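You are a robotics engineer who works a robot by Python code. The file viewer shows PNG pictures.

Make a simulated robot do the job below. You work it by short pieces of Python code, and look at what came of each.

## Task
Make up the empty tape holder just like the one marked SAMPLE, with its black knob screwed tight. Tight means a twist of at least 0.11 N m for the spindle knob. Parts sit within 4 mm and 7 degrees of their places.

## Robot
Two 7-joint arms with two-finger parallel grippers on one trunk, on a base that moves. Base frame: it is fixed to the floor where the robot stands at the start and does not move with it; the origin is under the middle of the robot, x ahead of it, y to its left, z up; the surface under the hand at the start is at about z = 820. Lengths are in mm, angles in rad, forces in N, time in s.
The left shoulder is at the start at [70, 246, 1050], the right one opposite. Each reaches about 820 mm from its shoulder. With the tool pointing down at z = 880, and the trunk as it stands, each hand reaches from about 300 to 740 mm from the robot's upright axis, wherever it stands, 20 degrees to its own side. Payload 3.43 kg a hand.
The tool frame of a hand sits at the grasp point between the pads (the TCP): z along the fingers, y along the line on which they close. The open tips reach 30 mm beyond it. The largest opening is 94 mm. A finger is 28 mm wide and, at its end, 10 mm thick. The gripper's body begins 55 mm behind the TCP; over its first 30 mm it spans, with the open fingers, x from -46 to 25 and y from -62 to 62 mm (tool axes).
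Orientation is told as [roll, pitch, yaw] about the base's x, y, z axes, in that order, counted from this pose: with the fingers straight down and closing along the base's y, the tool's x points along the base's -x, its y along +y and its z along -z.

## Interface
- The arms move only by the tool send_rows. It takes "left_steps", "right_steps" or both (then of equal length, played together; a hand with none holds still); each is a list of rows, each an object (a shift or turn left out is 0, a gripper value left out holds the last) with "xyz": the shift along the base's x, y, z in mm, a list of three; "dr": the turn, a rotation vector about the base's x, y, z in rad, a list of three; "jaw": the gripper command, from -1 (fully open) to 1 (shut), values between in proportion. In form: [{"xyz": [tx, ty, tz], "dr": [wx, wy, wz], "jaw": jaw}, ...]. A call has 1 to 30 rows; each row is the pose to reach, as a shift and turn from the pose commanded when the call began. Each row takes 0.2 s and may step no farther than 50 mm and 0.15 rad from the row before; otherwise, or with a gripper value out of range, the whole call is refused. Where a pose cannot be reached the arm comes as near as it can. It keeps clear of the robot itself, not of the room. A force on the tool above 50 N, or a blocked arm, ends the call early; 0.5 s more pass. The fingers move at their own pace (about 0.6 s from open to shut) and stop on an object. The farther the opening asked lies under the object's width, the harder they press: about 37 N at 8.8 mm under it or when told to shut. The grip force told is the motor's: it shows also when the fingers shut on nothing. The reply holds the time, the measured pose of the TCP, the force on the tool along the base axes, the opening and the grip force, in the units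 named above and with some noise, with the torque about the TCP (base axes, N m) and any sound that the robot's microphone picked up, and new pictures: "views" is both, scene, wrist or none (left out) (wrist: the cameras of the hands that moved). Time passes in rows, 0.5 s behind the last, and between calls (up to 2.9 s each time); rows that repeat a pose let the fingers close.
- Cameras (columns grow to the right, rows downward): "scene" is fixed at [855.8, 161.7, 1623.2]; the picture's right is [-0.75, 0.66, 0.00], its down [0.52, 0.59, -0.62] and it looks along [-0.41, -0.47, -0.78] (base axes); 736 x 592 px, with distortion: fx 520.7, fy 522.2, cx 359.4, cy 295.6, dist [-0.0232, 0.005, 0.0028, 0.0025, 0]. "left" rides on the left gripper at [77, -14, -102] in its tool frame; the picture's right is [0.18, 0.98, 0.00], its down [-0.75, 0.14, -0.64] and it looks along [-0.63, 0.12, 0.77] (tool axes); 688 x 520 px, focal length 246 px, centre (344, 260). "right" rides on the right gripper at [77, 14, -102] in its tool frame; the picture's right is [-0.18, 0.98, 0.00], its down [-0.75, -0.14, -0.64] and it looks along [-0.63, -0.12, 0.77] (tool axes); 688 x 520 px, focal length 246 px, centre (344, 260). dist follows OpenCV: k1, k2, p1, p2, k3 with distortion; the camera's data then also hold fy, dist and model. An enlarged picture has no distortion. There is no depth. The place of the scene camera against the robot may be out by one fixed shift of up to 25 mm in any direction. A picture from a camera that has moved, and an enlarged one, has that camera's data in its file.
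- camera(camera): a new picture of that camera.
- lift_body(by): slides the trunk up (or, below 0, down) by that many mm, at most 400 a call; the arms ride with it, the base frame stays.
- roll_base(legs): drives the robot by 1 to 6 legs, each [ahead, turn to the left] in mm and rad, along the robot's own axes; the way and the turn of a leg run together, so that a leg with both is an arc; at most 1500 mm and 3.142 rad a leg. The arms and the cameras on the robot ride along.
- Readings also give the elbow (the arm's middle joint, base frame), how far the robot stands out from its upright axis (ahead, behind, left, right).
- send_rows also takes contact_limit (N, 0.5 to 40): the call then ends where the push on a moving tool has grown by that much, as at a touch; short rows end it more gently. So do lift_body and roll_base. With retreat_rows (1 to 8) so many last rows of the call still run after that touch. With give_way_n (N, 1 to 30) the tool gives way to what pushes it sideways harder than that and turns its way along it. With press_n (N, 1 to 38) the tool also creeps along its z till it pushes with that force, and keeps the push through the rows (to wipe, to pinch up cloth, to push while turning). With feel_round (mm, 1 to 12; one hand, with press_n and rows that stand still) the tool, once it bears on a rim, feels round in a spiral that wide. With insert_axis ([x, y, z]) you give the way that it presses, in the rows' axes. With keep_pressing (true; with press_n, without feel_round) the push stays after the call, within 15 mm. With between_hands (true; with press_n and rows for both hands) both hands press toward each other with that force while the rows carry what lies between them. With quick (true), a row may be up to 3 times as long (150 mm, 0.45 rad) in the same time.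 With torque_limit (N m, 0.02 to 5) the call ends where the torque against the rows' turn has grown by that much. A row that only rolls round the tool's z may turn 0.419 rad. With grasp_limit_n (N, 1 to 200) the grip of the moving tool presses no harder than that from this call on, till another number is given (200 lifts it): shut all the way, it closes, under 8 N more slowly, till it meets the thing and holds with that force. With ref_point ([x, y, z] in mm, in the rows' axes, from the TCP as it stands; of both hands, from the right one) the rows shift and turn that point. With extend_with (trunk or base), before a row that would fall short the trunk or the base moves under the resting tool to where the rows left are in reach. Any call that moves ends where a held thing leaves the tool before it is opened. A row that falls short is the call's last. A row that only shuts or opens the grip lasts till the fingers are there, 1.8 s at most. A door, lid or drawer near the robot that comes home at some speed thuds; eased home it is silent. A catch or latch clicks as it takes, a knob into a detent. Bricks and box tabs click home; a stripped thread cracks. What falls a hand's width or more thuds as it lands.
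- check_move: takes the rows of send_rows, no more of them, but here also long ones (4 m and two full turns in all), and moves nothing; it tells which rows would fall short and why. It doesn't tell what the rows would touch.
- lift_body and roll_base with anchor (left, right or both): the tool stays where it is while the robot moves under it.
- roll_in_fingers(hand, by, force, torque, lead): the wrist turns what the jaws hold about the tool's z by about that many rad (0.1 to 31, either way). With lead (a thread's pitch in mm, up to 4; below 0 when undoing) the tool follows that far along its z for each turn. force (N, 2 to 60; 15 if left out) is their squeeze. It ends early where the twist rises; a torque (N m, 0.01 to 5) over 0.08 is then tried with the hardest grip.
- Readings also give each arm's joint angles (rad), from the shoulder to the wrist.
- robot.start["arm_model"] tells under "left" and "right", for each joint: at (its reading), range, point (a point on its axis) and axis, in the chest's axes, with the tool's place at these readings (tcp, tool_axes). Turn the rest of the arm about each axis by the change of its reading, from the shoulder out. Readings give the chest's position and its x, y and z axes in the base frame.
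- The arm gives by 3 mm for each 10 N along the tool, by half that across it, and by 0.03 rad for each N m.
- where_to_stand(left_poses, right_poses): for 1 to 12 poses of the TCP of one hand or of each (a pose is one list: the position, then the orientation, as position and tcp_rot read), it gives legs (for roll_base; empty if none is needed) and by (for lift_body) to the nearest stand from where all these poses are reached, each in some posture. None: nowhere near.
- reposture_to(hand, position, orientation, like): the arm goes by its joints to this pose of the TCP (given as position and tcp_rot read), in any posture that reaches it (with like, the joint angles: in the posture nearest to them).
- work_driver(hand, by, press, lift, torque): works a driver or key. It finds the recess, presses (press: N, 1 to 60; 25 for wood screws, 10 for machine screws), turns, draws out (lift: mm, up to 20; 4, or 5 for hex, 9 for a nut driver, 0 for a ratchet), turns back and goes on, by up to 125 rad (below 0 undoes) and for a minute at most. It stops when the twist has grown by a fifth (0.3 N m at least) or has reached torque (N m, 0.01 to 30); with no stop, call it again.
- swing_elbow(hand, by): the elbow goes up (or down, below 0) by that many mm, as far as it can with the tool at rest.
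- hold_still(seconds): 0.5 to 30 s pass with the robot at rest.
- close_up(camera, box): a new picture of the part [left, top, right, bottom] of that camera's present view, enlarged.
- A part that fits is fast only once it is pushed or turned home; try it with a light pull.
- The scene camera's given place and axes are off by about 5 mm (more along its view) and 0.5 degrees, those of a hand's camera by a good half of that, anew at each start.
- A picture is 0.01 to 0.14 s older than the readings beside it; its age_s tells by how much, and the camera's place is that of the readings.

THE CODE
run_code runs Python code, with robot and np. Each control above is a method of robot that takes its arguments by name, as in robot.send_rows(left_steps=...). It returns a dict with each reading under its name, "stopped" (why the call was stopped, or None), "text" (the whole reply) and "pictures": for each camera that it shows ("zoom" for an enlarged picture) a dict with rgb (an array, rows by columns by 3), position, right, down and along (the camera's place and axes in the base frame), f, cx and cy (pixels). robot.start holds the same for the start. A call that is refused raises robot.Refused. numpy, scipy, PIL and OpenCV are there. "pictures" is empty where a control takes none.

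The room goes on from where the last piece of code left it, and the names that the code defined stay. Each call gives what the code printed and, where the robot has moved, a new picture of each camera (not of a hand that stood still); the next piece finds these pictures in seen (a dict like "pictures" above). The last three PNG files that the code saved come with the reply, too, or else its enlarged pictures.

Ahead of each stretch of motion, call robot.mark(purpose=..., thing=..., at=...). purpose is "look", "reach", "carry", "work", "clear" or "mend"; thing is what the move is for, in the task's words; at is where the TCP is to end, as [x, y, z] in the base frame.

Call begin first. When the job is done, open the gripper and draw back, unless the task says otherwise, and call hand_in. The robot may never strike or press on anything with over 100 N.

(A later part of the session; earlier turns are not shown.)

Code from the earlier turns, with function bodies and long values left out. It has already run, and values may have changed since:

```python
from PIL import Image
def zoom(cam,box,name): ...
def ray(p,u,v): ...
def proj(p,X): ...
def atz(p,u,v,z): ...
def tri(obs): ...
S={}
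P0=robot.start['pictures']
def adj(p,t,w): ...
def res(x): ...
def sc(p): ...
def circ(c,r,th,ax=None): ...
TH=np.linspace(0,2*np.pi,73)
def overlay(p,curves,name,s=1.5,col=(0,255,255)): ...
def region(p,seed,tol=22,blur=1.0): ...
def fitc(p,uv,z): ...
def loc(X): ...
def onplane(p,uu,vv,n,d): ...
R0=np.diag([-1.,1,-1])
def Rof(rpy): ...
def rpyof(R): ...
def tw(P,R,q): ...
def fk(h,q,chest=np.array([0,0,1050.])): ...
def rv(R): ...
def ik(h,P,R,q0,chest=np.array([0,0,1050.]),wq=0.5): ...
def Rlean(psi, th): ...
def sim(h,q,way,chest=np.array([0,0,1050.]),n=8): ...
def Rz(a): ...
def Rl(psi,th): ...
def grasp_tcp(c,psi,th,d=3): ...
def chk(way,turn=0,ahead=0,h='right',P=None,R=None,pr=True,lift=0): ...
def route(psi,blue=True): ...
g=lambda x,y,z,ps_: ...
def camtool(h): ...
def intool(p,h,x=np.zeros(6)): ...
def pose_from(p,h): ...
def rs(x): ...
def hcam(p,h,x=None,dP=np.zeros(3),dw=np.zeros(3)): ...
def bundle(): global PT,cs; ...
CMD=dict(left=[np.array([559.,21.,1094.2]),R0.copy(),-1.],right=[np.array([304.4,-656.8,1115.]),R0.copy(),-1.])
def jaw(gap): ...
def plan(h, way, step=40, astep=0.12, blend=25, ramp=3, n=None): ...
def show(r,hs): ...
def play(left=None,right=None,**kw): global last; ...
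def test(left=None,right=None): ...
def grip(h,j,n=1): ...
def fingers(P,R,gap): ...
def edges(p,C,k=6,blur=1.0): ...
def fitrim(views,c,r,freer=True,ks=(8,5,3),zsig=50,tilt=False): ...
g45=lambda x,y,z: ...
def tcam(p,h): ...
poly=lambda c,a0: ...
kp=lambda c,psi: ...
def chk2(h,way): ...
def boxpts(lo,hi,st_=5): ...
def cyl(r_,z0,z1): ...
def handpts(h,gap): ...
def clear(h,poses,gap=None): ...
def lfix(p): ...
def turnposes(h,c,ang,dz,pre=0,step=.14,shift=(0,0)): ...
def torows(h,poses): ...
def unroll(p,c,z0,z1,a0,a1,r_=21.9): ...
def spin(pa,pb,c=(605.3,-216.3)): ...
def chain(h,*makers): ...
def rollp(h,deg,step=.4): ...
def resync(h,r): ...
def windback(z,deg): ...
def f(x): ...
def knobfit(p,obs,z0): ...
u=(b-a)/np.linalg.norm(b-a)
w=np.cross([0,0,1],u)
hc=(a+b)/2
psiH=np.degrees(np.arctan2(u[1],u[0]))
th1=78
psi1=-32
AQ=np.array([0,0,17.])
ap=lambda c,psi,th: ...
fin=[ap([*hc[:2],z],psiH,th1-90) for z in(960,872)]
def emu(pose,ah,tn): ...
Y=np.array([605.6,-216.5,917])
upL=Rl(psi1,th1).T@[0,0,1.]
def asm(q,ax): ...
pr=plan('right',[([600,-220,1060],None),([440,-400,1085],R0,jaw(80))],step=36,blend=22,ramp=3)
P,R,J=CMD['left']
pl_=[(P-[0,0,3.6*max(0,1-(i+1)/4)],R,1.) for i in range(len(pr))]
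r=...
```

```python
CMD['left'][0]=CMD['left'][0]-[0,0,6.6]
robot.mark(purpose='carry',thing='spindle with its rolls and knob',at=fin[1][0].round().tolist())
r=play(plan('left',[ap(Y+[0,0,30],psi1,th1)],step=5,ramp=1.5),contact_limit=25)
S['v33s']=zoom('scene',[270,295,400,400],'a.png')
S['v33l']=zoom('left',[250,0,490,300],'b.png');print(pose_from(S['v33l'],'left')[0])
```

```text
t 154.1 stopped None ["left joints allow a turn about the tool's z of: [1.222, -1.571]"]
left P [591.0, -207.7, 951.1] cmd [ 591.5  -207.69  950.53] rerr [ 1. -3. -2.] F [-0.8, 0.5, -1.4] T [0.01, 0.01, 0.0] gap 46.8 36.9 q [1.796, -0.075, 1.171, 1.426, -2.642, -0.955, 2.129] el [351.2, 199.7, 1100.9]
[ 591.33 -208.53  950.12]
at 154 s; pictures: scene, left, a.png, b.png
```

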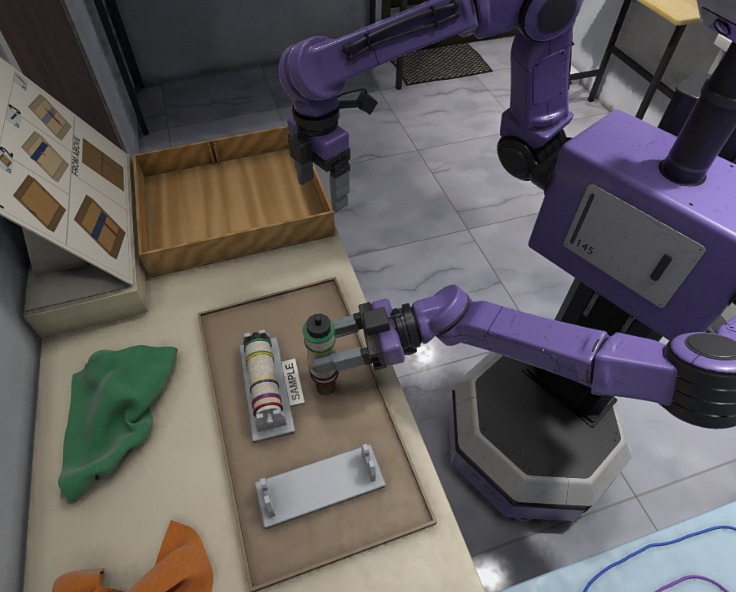

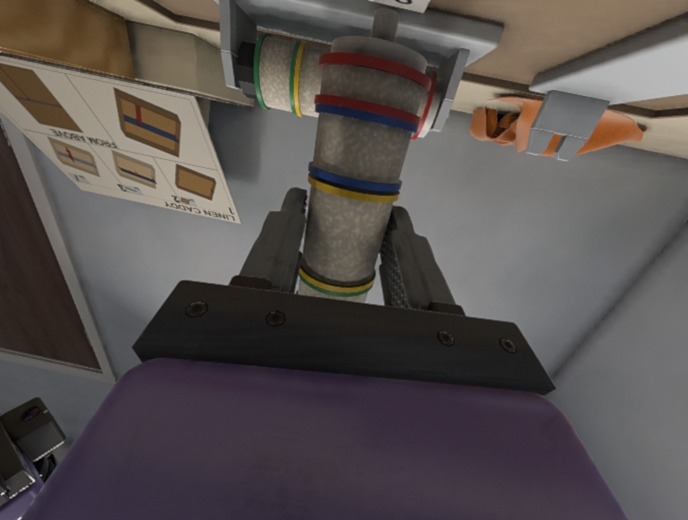

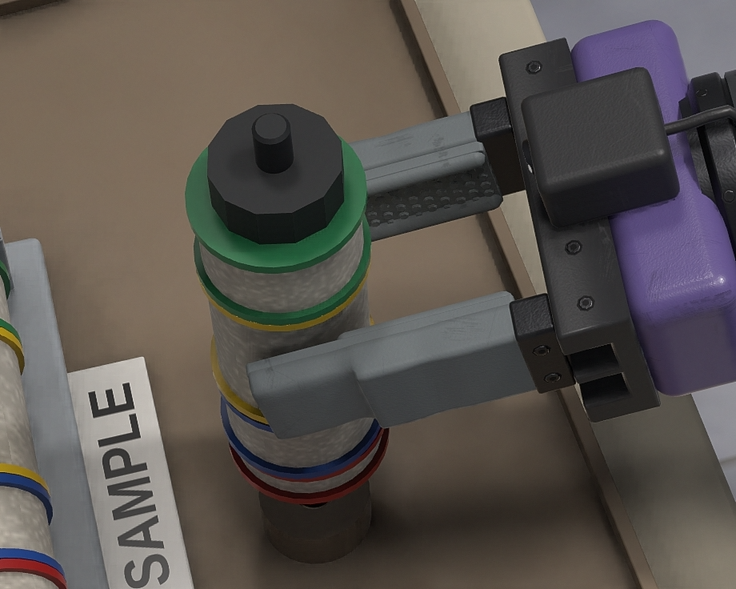

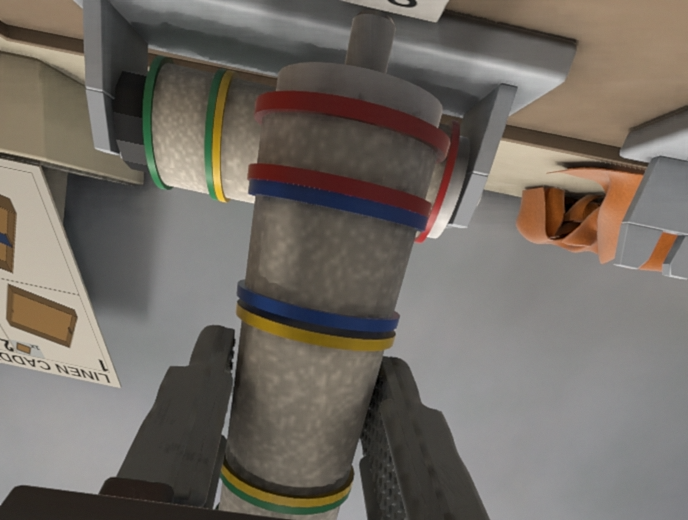

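```python
ps=sc(P0['scene']);o,d1=ray(ps,527,591);_,d2=ray(ps,735,508);n_=np.cross(d1,d2);n_/=np.linalg.norm(n_)
pl0=hcam(P0['left'],'left');E_=[onplane(pl0,*uv,n_,n_@o) for uv in[(433,192),(618,2)]];print('side table edge',E_)
tgt=emu(ap([*hc[:2],945],psiH,th1-90),120,-.4)
p_=plan('left',[ap([592,-170,975],-27,62),ap([575,-10,975],-12,15),tgt],step=36,astep=.12,blend=25,ramp=3)
print(np.array([[*(q[0]+q[1]@(AQ-91*upL)),*(q[0]+q[1]@(AQ+84*upL))] for q in p_]).round())
if max(e[2] for e in E_)<880 and test(p_):
    r=play(p_)
```

```text
side table edge [array([636.09, 190.68, 792.59]), array([383.02, 301.33, 792.02])]
[[ 603. -212.  858.  606. -214. 1033.]
 [ 595. -199.  864.  608. -206. 1039.]
 [ 583. -179.  875.  610. -194. 1047.]
 [ 569. -156.  886.  614. -178. 1054.]
 [ 557. -132.  891.  620. -159. 1052.]
 [ 546. -109.  895.  627. -139. 1047.]
 [ 535.  -86.  900.  632. -118. 1042.]
 [ 525.  -63.  906.  637.  -97. 1036.]
 [ 515.  -41.  914.  642.  -76. 1030.]
 [ 506.  -20.  922.  645.  -54. 1023.]
 [ 498.    2.  930.  648.  -30. 1015.]
 [ 494.   30.  935.  652.    2. 1004.]
 [ 491.   62.  936.  656.   40.  991.]
 [ 490.   93.  938.  660.   77.  978.]
 [ 489.  125.  941.  662.  115.  965.]
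 [ 490.  151.  943.  664.  148.  954.]
 [ 490.  168.  944.  665.  168.  948.]
 [ 490.  174.  945.  665.  176.  945.]]
every row is in reach
t 158.1 stopped None ["left joints allow a turn about the tool's z of: [4.887, -2.443]"]
left P [586.0, 175.9, 961.5] cmd [584.8  174.86 961.63] rerr [ 2. -1. -6.] F [0.4, -0.7, -2.4] T [0.0, -0.03, 0.02] gap 46.8 37.3 q [2.0, 0.394, 1.094, 1.072, -0.262, -2.086, 1.283] el [327.7, 329.7, 1154.9]
at 158 s; pictures: scene, left
```

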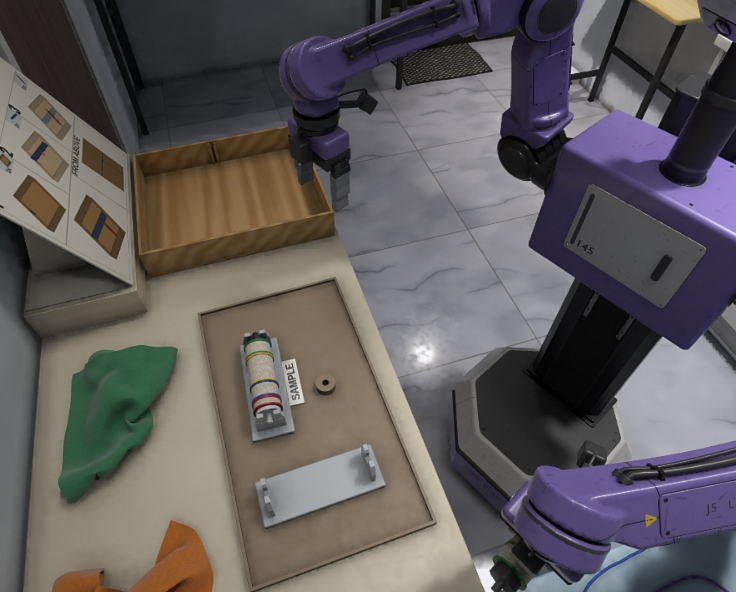

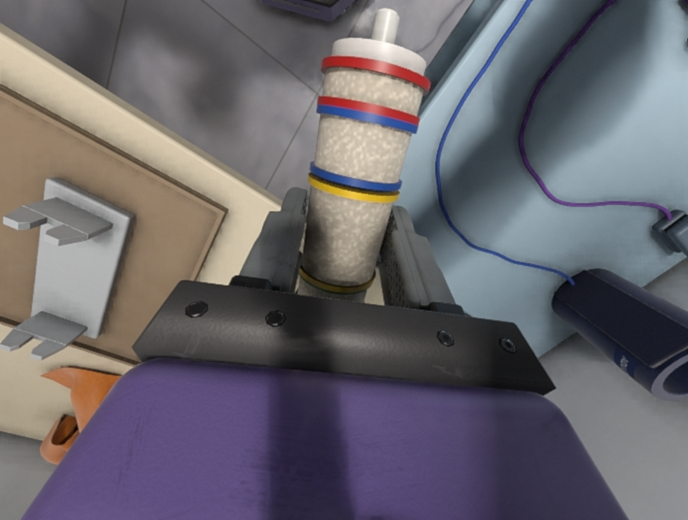

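```python
rb=r
r=robot.roll_base(legs=[[120,-0.4]]);print(r['text'])
S['v34s']=zoom('scene',[230,400,410,560],'a.png')
S['v34l']=zoom('left',[250,0,490,200],'b.png');print(pose_from(S['v34l'],'left')[0])
```

```text
clock: 167.8
left_position: [725.2, -92.2, 960.8]
left_tcp_rot: [0.003, 0.209, -0.398]
left_wrist_force: [0.2, 0.7, -2.0]
left_ft_torque: [0.03, 0.0, -0.01]
left_finger_gap: 46.8
left_grasp_force: 36.5
left_joint angles: [2.0, 0.394, 1.094, 1.072, -0.262, -2.086, 1.283]
left_elbow: [554.0, 154.7, 1151.9]
right_position: [370.8, -567.5, 1081.5]
right_tcp_rot: [0.0, 0.005, -0.402]
right_wrist_force: [0.3, -0.6, -0.6]
right_ft_torque: [0.0, -0.01, 0.03]
right_finger_gap: 80.8
right_grasp_force: 0.0
right_joint angles: [2.964, -0.002, -0.438, 1.67, 0.539, -1.569, 0.01]
right_elbow: [150.9, -318.8, 1329.6]
trunk travel left (down, up): [-629.0, 211.0]
robot x, y, heading: [116.3, -21.9, -0.397]
stands out: [683.0, 272.0, 412.0, 456.0]
chest position: [117.9, -24.0, 1050.2]
chest axes: [[0.9202, -0.3914, -0.0009], [0.3914, 0.9202, 0.0], [0.0008, -0.0003, 1.0]]
[724.09 -92.44 961.21]
at 168 s; pictures: scene, right, left, a.png, b.png
```

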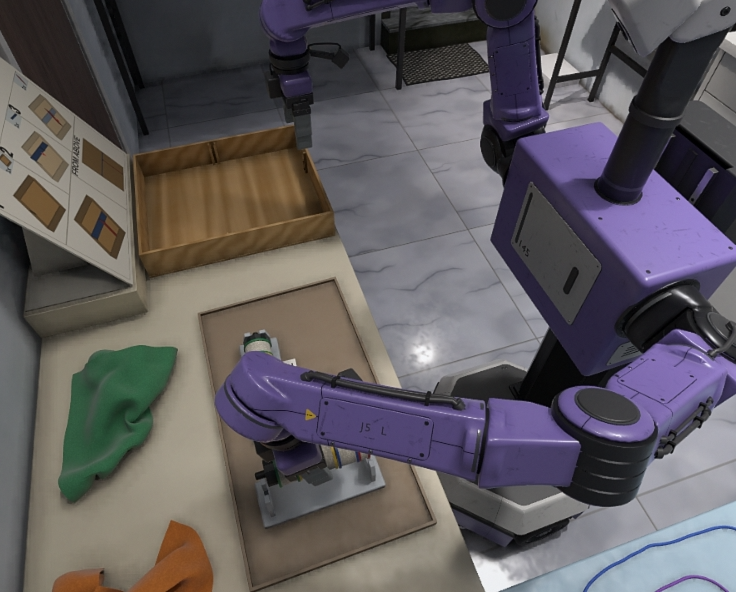

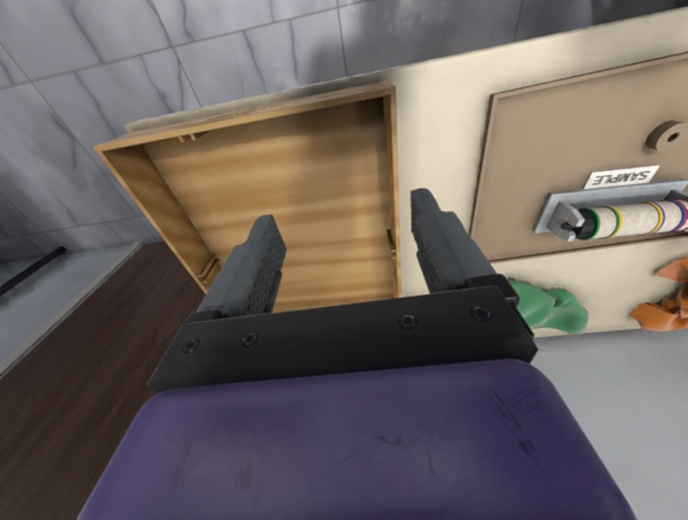

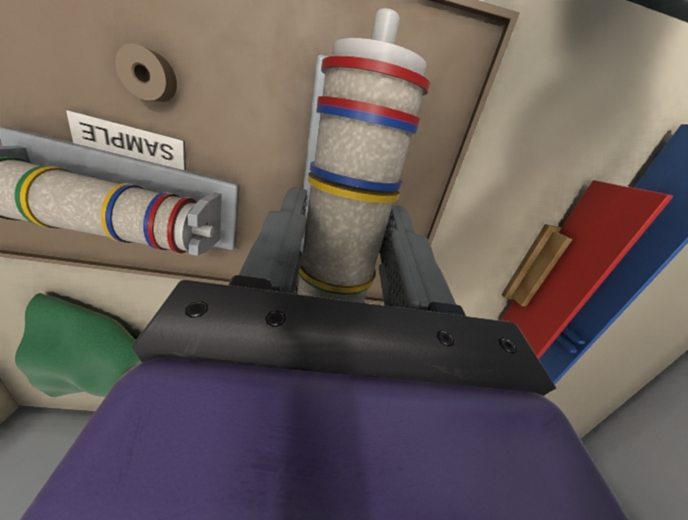

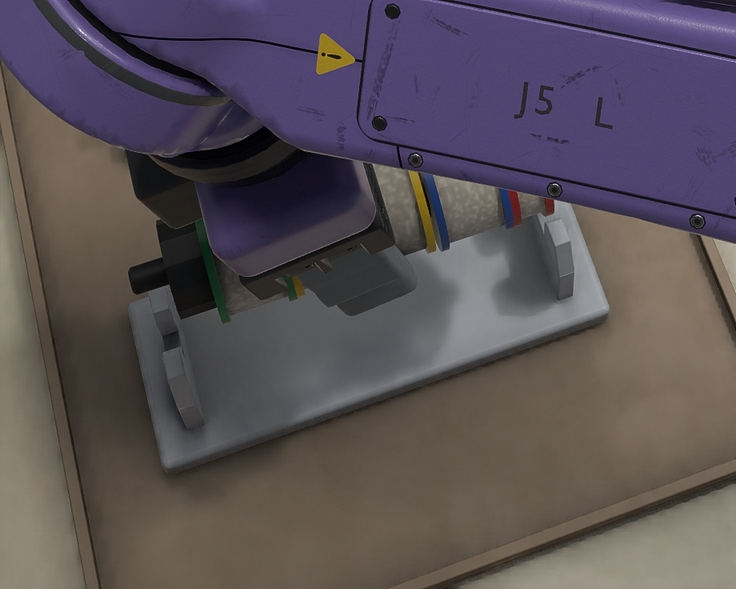

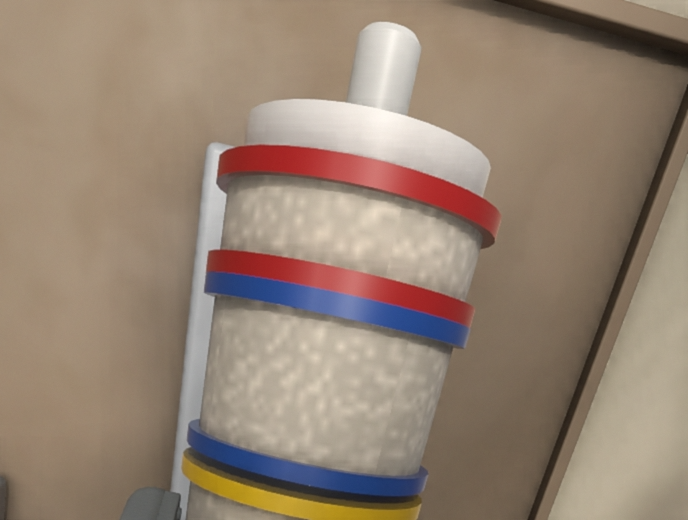

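```python
hd=-0.402
CMD['left']=[np.array([724.6,-92.3,961.1]),Rz(hd)@CMD['left'][1],1.]
CMD['right']=[np.array(r['right_position']),Rof(r['right_tcp_rot']),CMD['right'][2]]
RINGS=[(-91.5,4),(-78.5,20),(-72.4,23.85),(-56.8,23.85),(-28.7,23.85),(-26.6,23.85),(26.5,23.85),(54.6,23.85),(68.7,17.7),(82,4)]
def asm(q,ax):return [circ(q+s_*ax,r_,TH,ax) for s_,r_ in RINGS]
def holder():
    pr_=np.array([[-25,837],[-25,867],[-18,885.6],[-8.4,885.6],[-5.5,881],[-5.5,867],[5.5,867],[5.5,881],[8.4,885.6],[18,885.6],[25,867],[25,837]])
    return [np.c_[hc[:2]+s_*u[:2]+np.outer(pr_[:,0],w[:2]),pr_[:,1]] for s_ in(-81.3,-75.2,75.2,81.3)]+[np.array([[*(hc+a_*94.7*u+b_*35*w)[:2],834] for a_,b_ in[(1,1),(1,-1),(-1,-1),(-1,1),(1,1)]])]
Rm=Rof(r['left_tcp_rot']);q=CMD['left'][0]+Rm@AQ;print(loc(q),Rm@upL,u)
overlay(sc(S['v34s']),asm(q,Rm@upL)+holder(),'a.png',1.8)
overlay(hcam(S['v34l'],'left'),asm(pose_from(S['v34l'],'left')[0]+Rm@AQ,Rm@upL)+holder()[-1:],'b.png',1.4)
S['v34m']=zoom('left',[100,130,260,270],'c.png')
overlay(hcam(S['v34m'],'left'),[PT['stub'][None],PT['lab2'][None]],'c.png',1.2)
```

```text
[  1.71  -1.33 944.47] [ 0.92 -0.39  0.  ] [ 0.92 -0.38  0.  ]
at 168 s; pictures: a.png, b.png, c.png
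```

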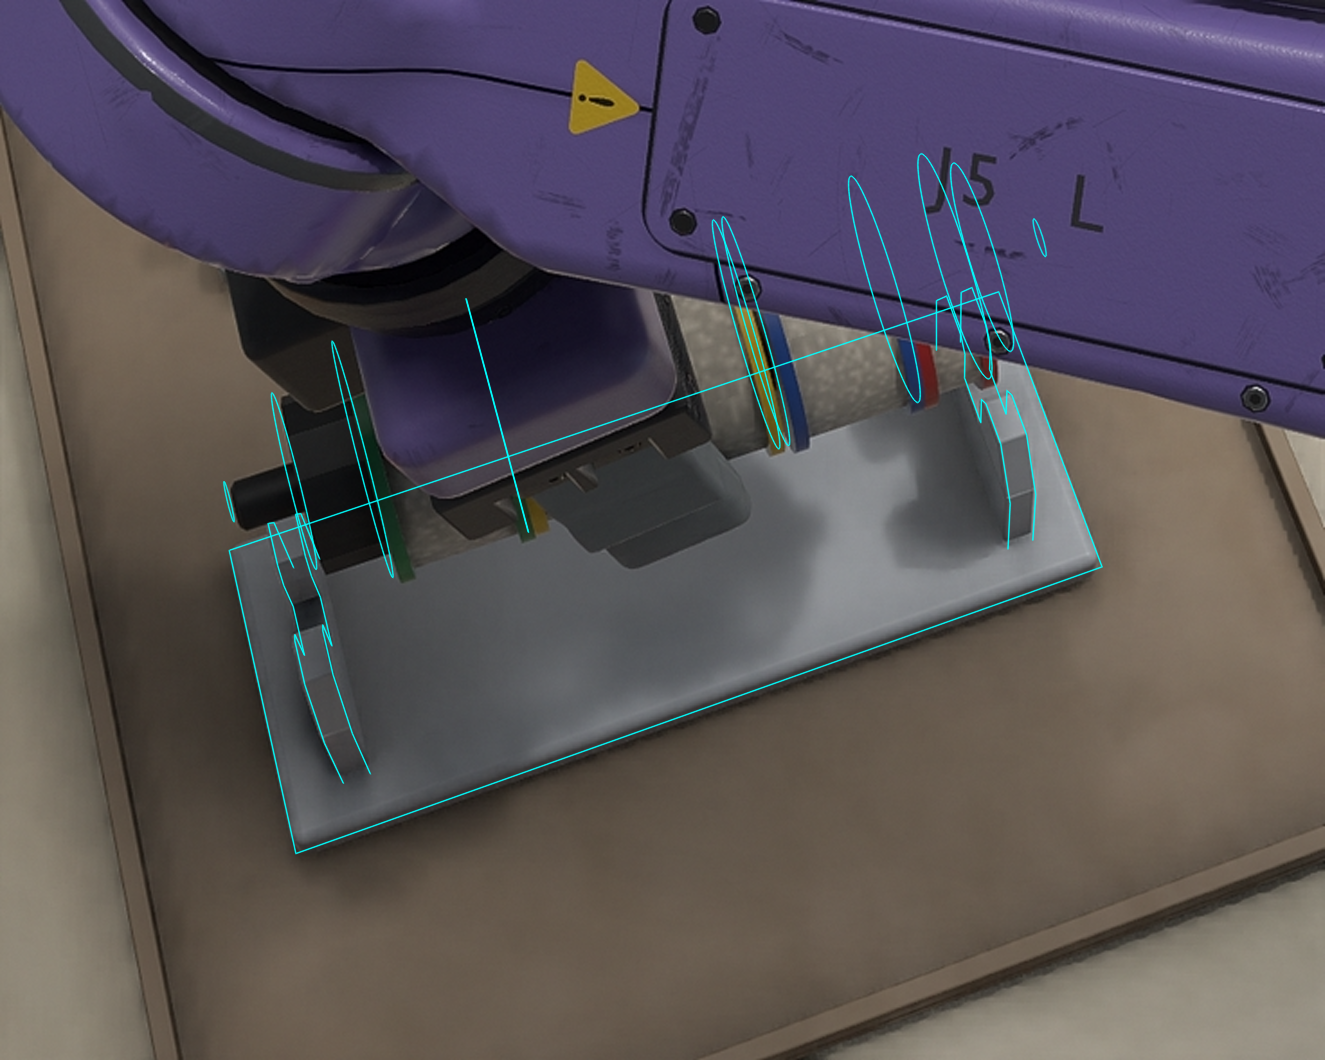

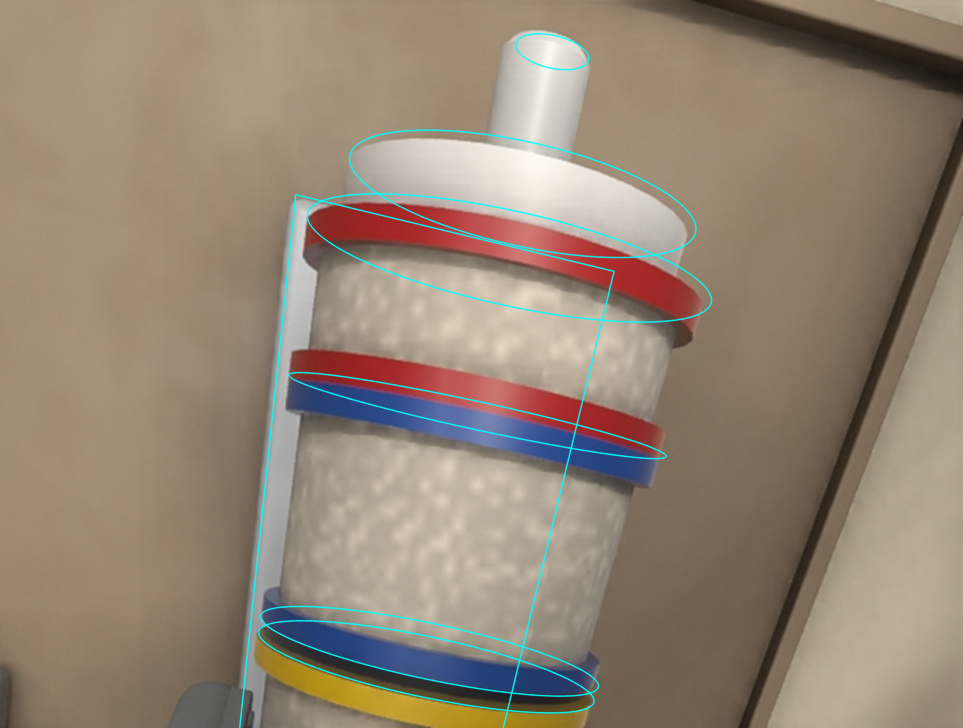

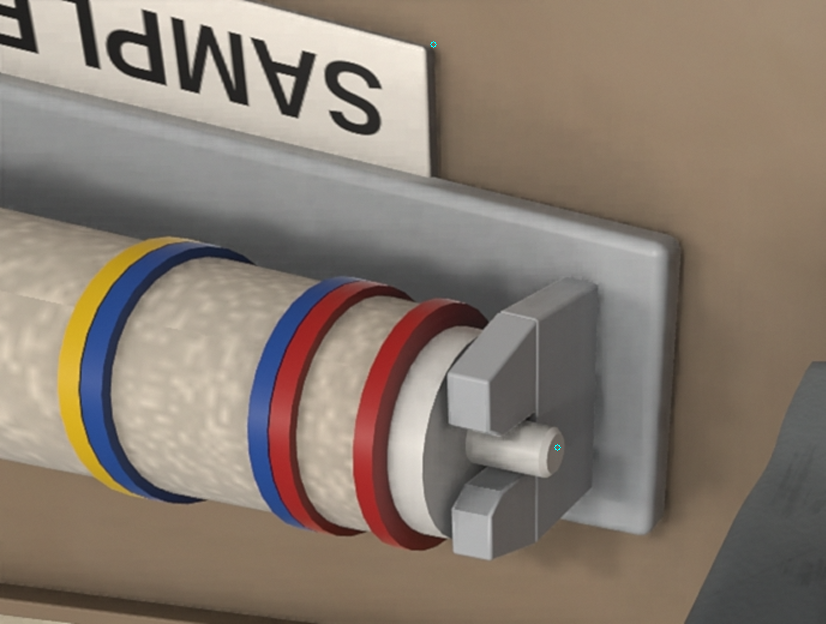

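```python
P,R,J=CMD['left'];d_=4.5*u+1.4*w
r=play(plan('left',[(P+d_+[0,0,-22],Rz(.006)@R),(P+d_+[0,0,-34.5],None)],step=9,ramp=2,blend=8))
S['v35s']=zoom('scene',[240,420,400,548],'a.png')
S['v35a']=zoom('scene',[330,425,400,481],'a.png')
S['v35b']=zoom('scene',[240,460,310,516],'b.png')
S['v35l']=zoom('left',[270,0,480,160],'c.png');Pc,Rm=pose_from(S['v35l'],'left');print(Pc)
q=(np.array(r['left_position'])+Pc)/2+Rm@AQ;print(loc(q),Rm@upL*1000)
qi=np.r_[(hc+4.9*u)[:2],909]
cv=asm(qi,u)+holder()[:4]
overlay(sc(S['v35a']),cv,'a.png',1.2);overlay(sc(S['v35b']),cv,'b.png',1.2);overlay(hcam(S['v35l'],'left'),cv+holder()[4:],'c.png',1.2)
```

```text
t 169.4 stopped None ["left joints allow a turn about the tool's z of: [4.887, -2.443]"]
left P [728.0, -93.2, 926.3] cmd [729.29 -92.72 926.6 ] rerr [ 3. -2. -4.] F [0.2, 0.2, -1.7] T [0.0, -0.02, -0.01] gap 46.8 36.9 q [1.948, 0.391, 1.075, 1.073, -0.326, -1.997, 1.236] el [550.7, 152.9, 1140.6]
[727.25 -92.64 926.81]
[  4.72  -0.78 909.93] [ 925.24 -379.37   -0.97]
at 169 s; pictures: scene, left, a.png, b.png, c.png
```

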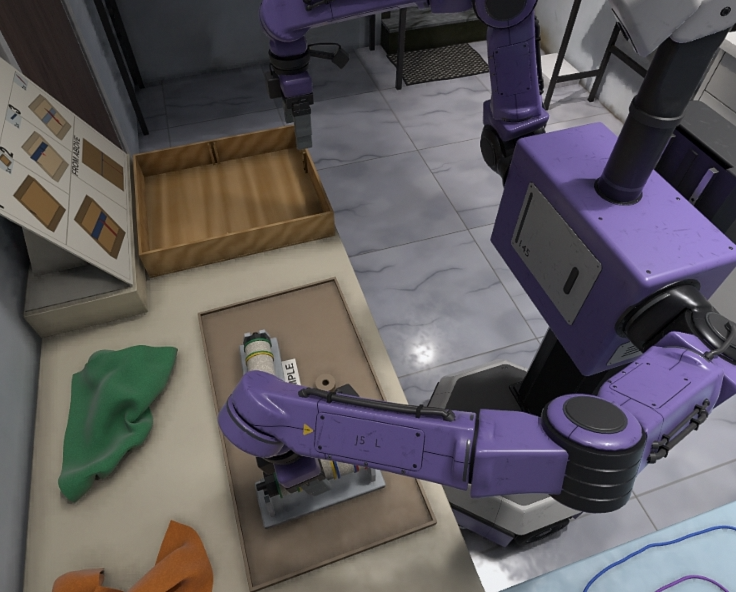

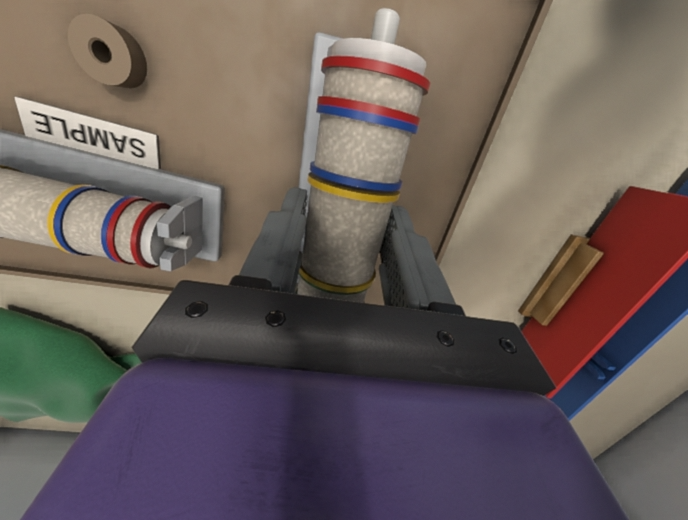

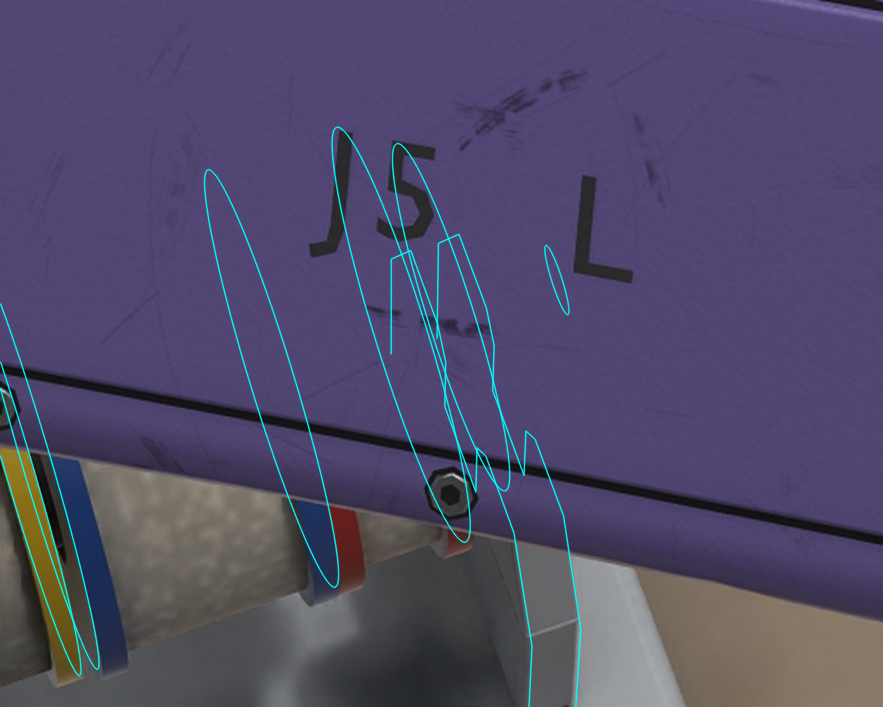

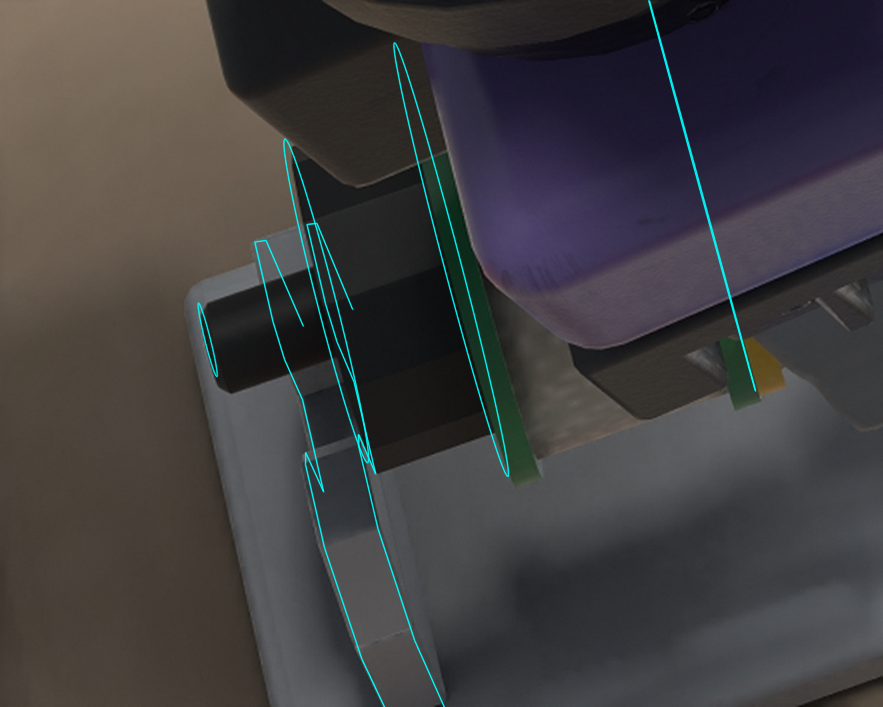

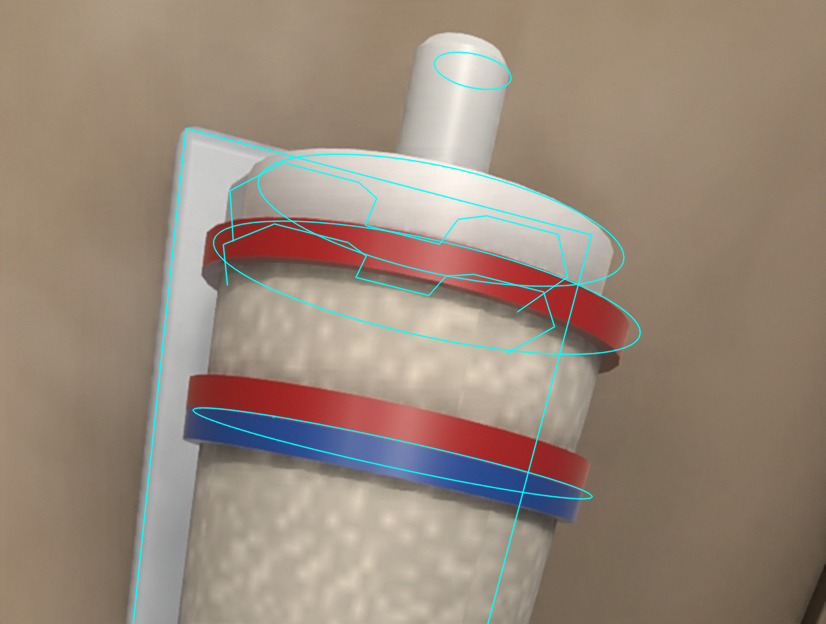

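```python
P,R,J=CMD['left'];d_=0.5*u+0.7*w
r=play(plan('left',[(P+d_+[0,0,-3],None),(P+d_+[0,0,-41],None)],step=3,ramp=3,blend=1),contact_limit=4)
S['v36s']=zoom('scene',[240,420,400,548],'a.png')
S['v36b']=zoom('scene',[240,465,310,521],'b.png')
S['v36l']=zoom('left',[270,0,480,160],'c.png');Pc,Rm=pose_from(S['v36l'],'left')
q=(np.array(r['left_position'])+Pc)/2+Rm@AQ;print(loc(q),Rm@upL*1000)
qi=np.r_[(hc+4.9*u)[:2],872]
overlay(sc(S['v36b']),asm(qi,u),'b.png',1.2)
```

```text
t 173.4 stopped stopped in row 17 (left hand): the force on the tool changed by as much as was asked; the commanded pose now lies on the row's line, as far along as the tool got ["left joints allow a turn about the tool's z of: [4.887, -2.443]", "stopped in row 17 (left hand): the force on the tool changed by as much as was asked; the commanded pose now lies on the row's line, as far along as the tool got"]
left P [730.1, -93.0, 888.5] cmd [730.02 -92.27 885.6 ] rerr [ 3. -2. -6.] F [-0.6, -0.3, 0.3] T [-0.01, -0.02, -0.02] gap 46.8 36.7 q [1.88, 0.401, 1.084, 1.089, -0.414, -1.916, 1.199] el [558.5, 151.0, 1117.7]
[  5.76   0.46 872.52] [ 924.98 -380.02    0.28]
at 173 s; pictures: scene, left, a.png, c.png, b.png
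```

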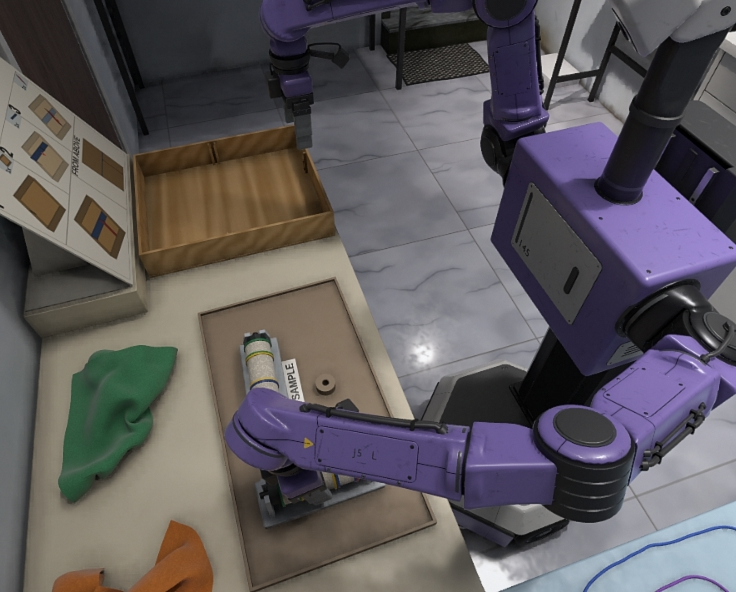

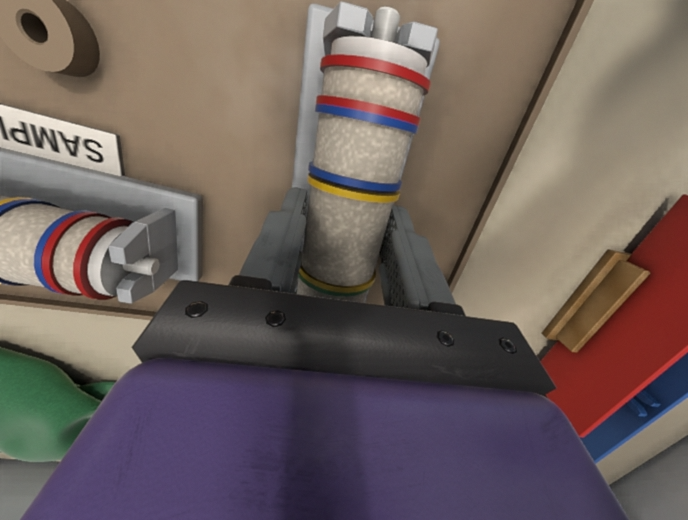

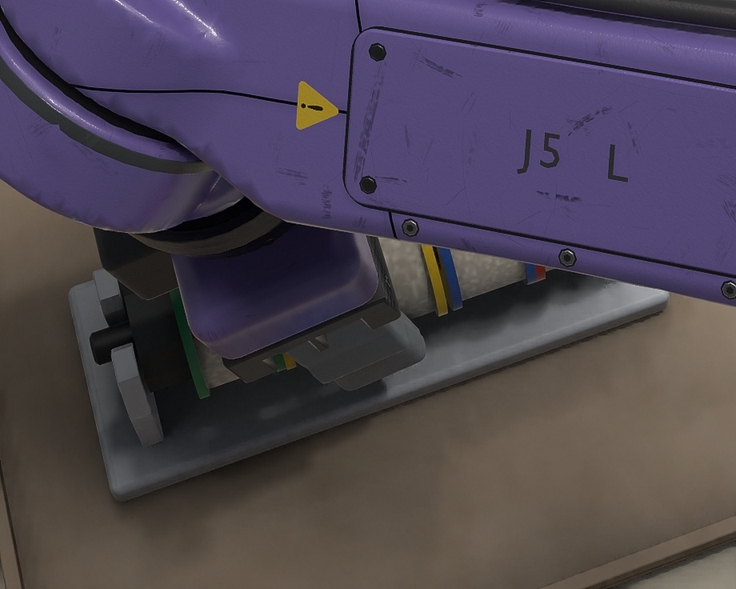

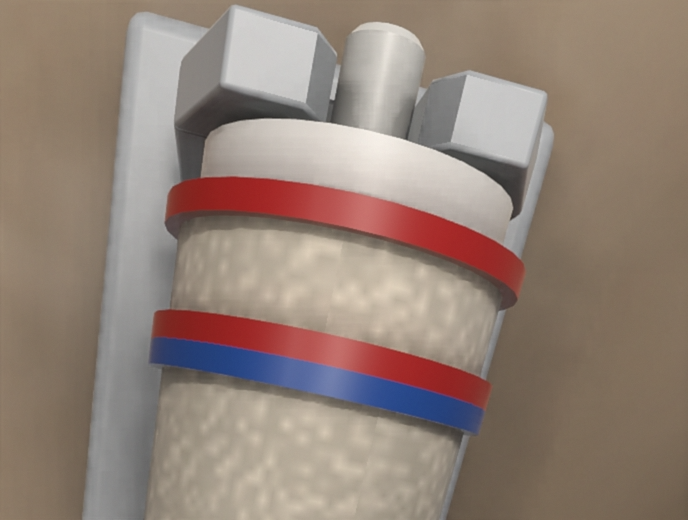

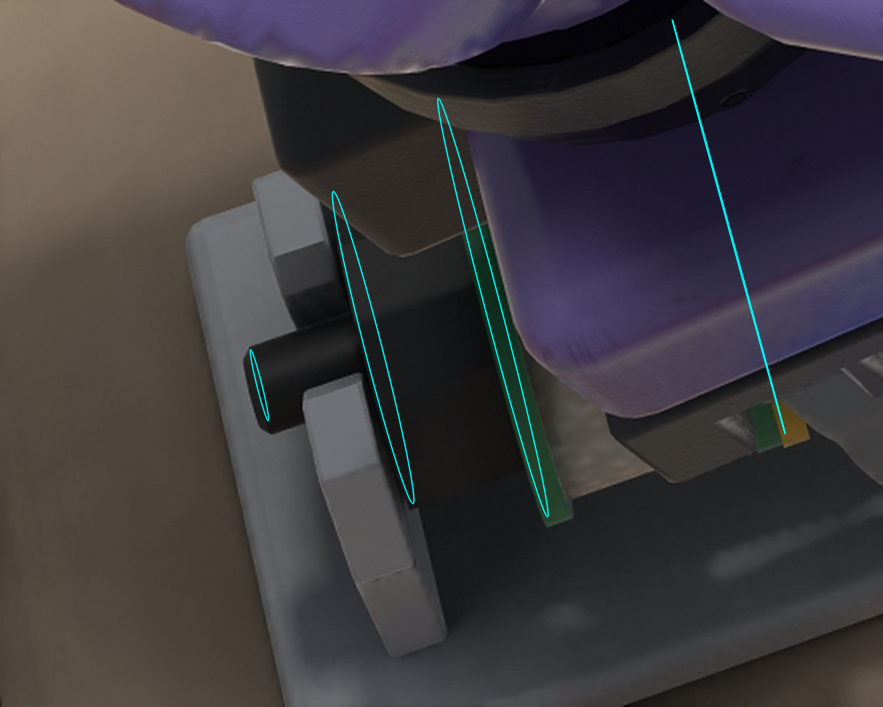

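```python
P,R,J=CMD['left']
robot.mark(purpose='clear',thing='tape holder',at=[575,0,1060])
p_=chain('left',lambda:grip('left',jaw(66),3),lambda:plan('left',[(P+[0,0,75],None),([575,0,1060],Rl(psiH,0),-1.)],step=34,blend=25,ramp=3))
if test(p_): r=play(p_)
S['f1']=zoom('scene',[200,315,430,545],'a.png')
S['f2']=zoom('scene',[245,430,395,550],'b.png')
overlay(sc(S['f2']),holder()[4:]+[asm(qi,u)[i] for i in(0,-1)],'b.png',1.6)
```

```text
every row is in reach
t 177.1 stopped None ["left joints allow a turn about the tool's z of: [5.411, -1.745]"]
left P [575.7, 2.9, 1059.6] cmd [ 575.    0. 1060.] rerr [-1. -1. -3.] F [-0.5, 0.2, 0.2] T [-0.03, 0.0, 0.05] gap 91.5 0.0 q [2.532, 0.901, 1.08, 1.96, -0.271, -2.026, 1.623] el [476.5, 319.3, 1205.7]
at 177 s; pictures: scene, left, a.png, b.png
```

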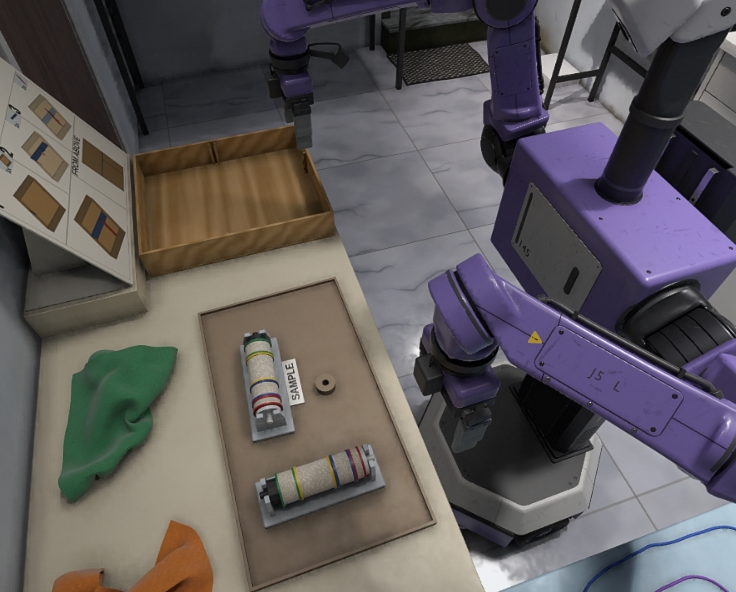

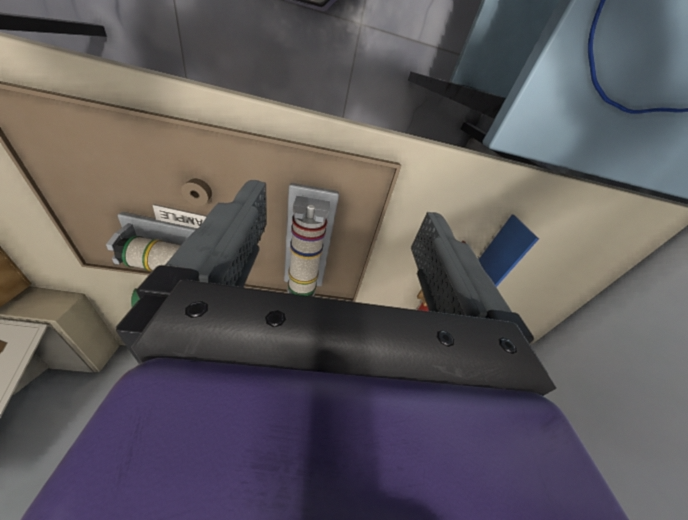

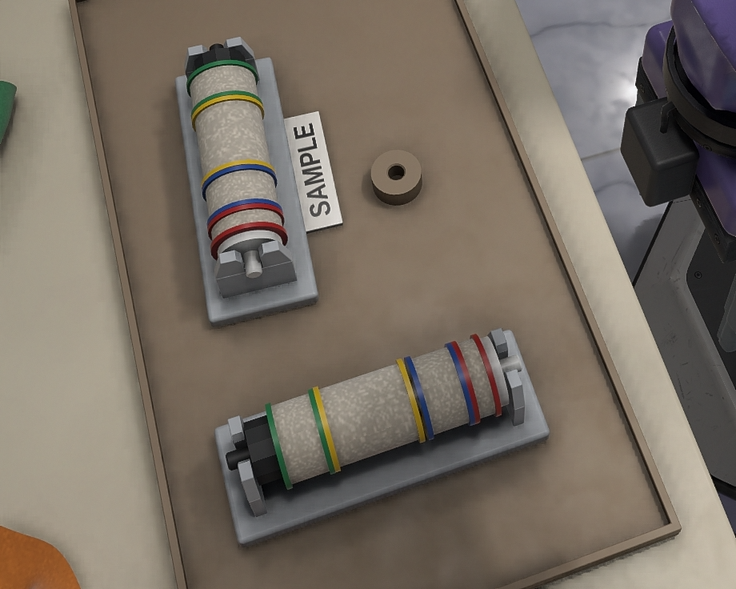

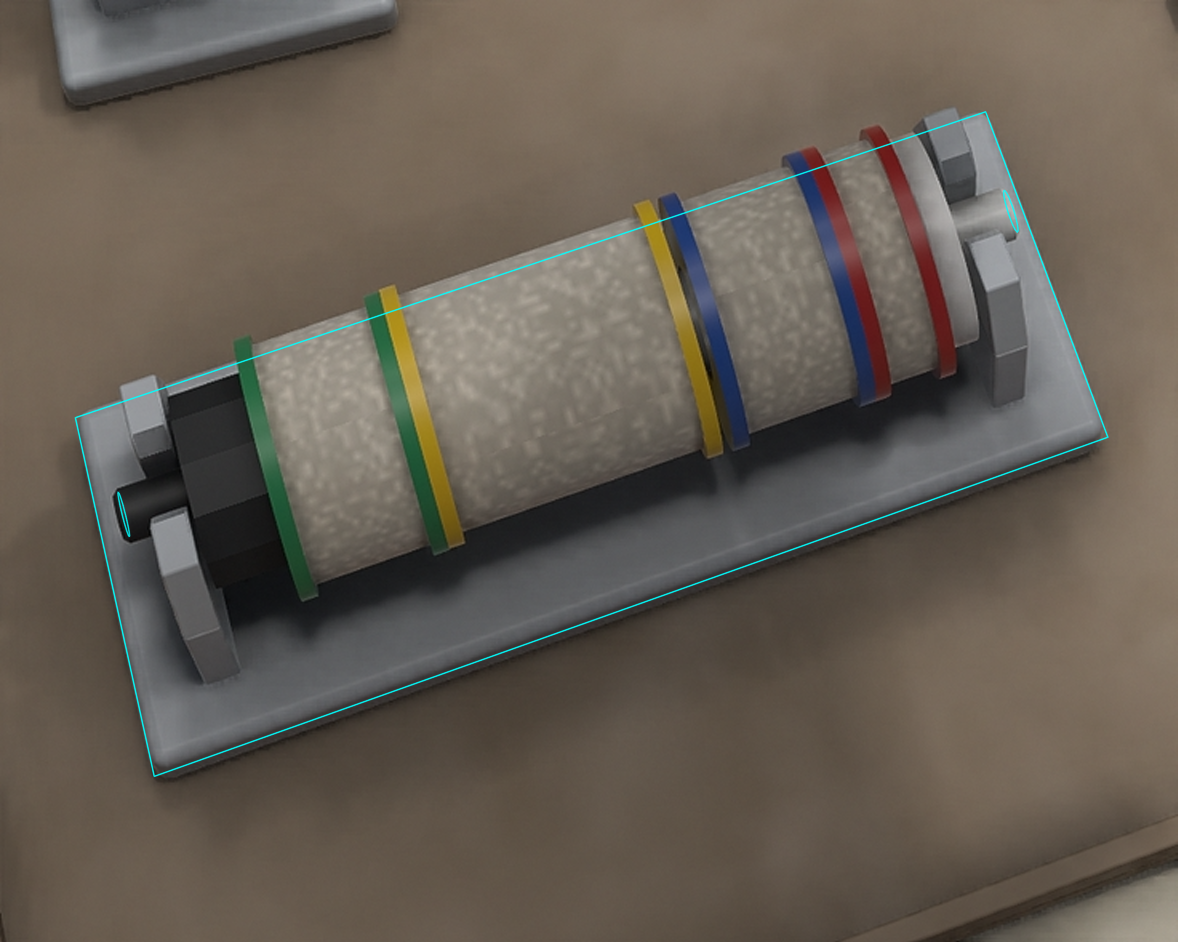

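Request:
hand_in()

```text
Handed in.
```

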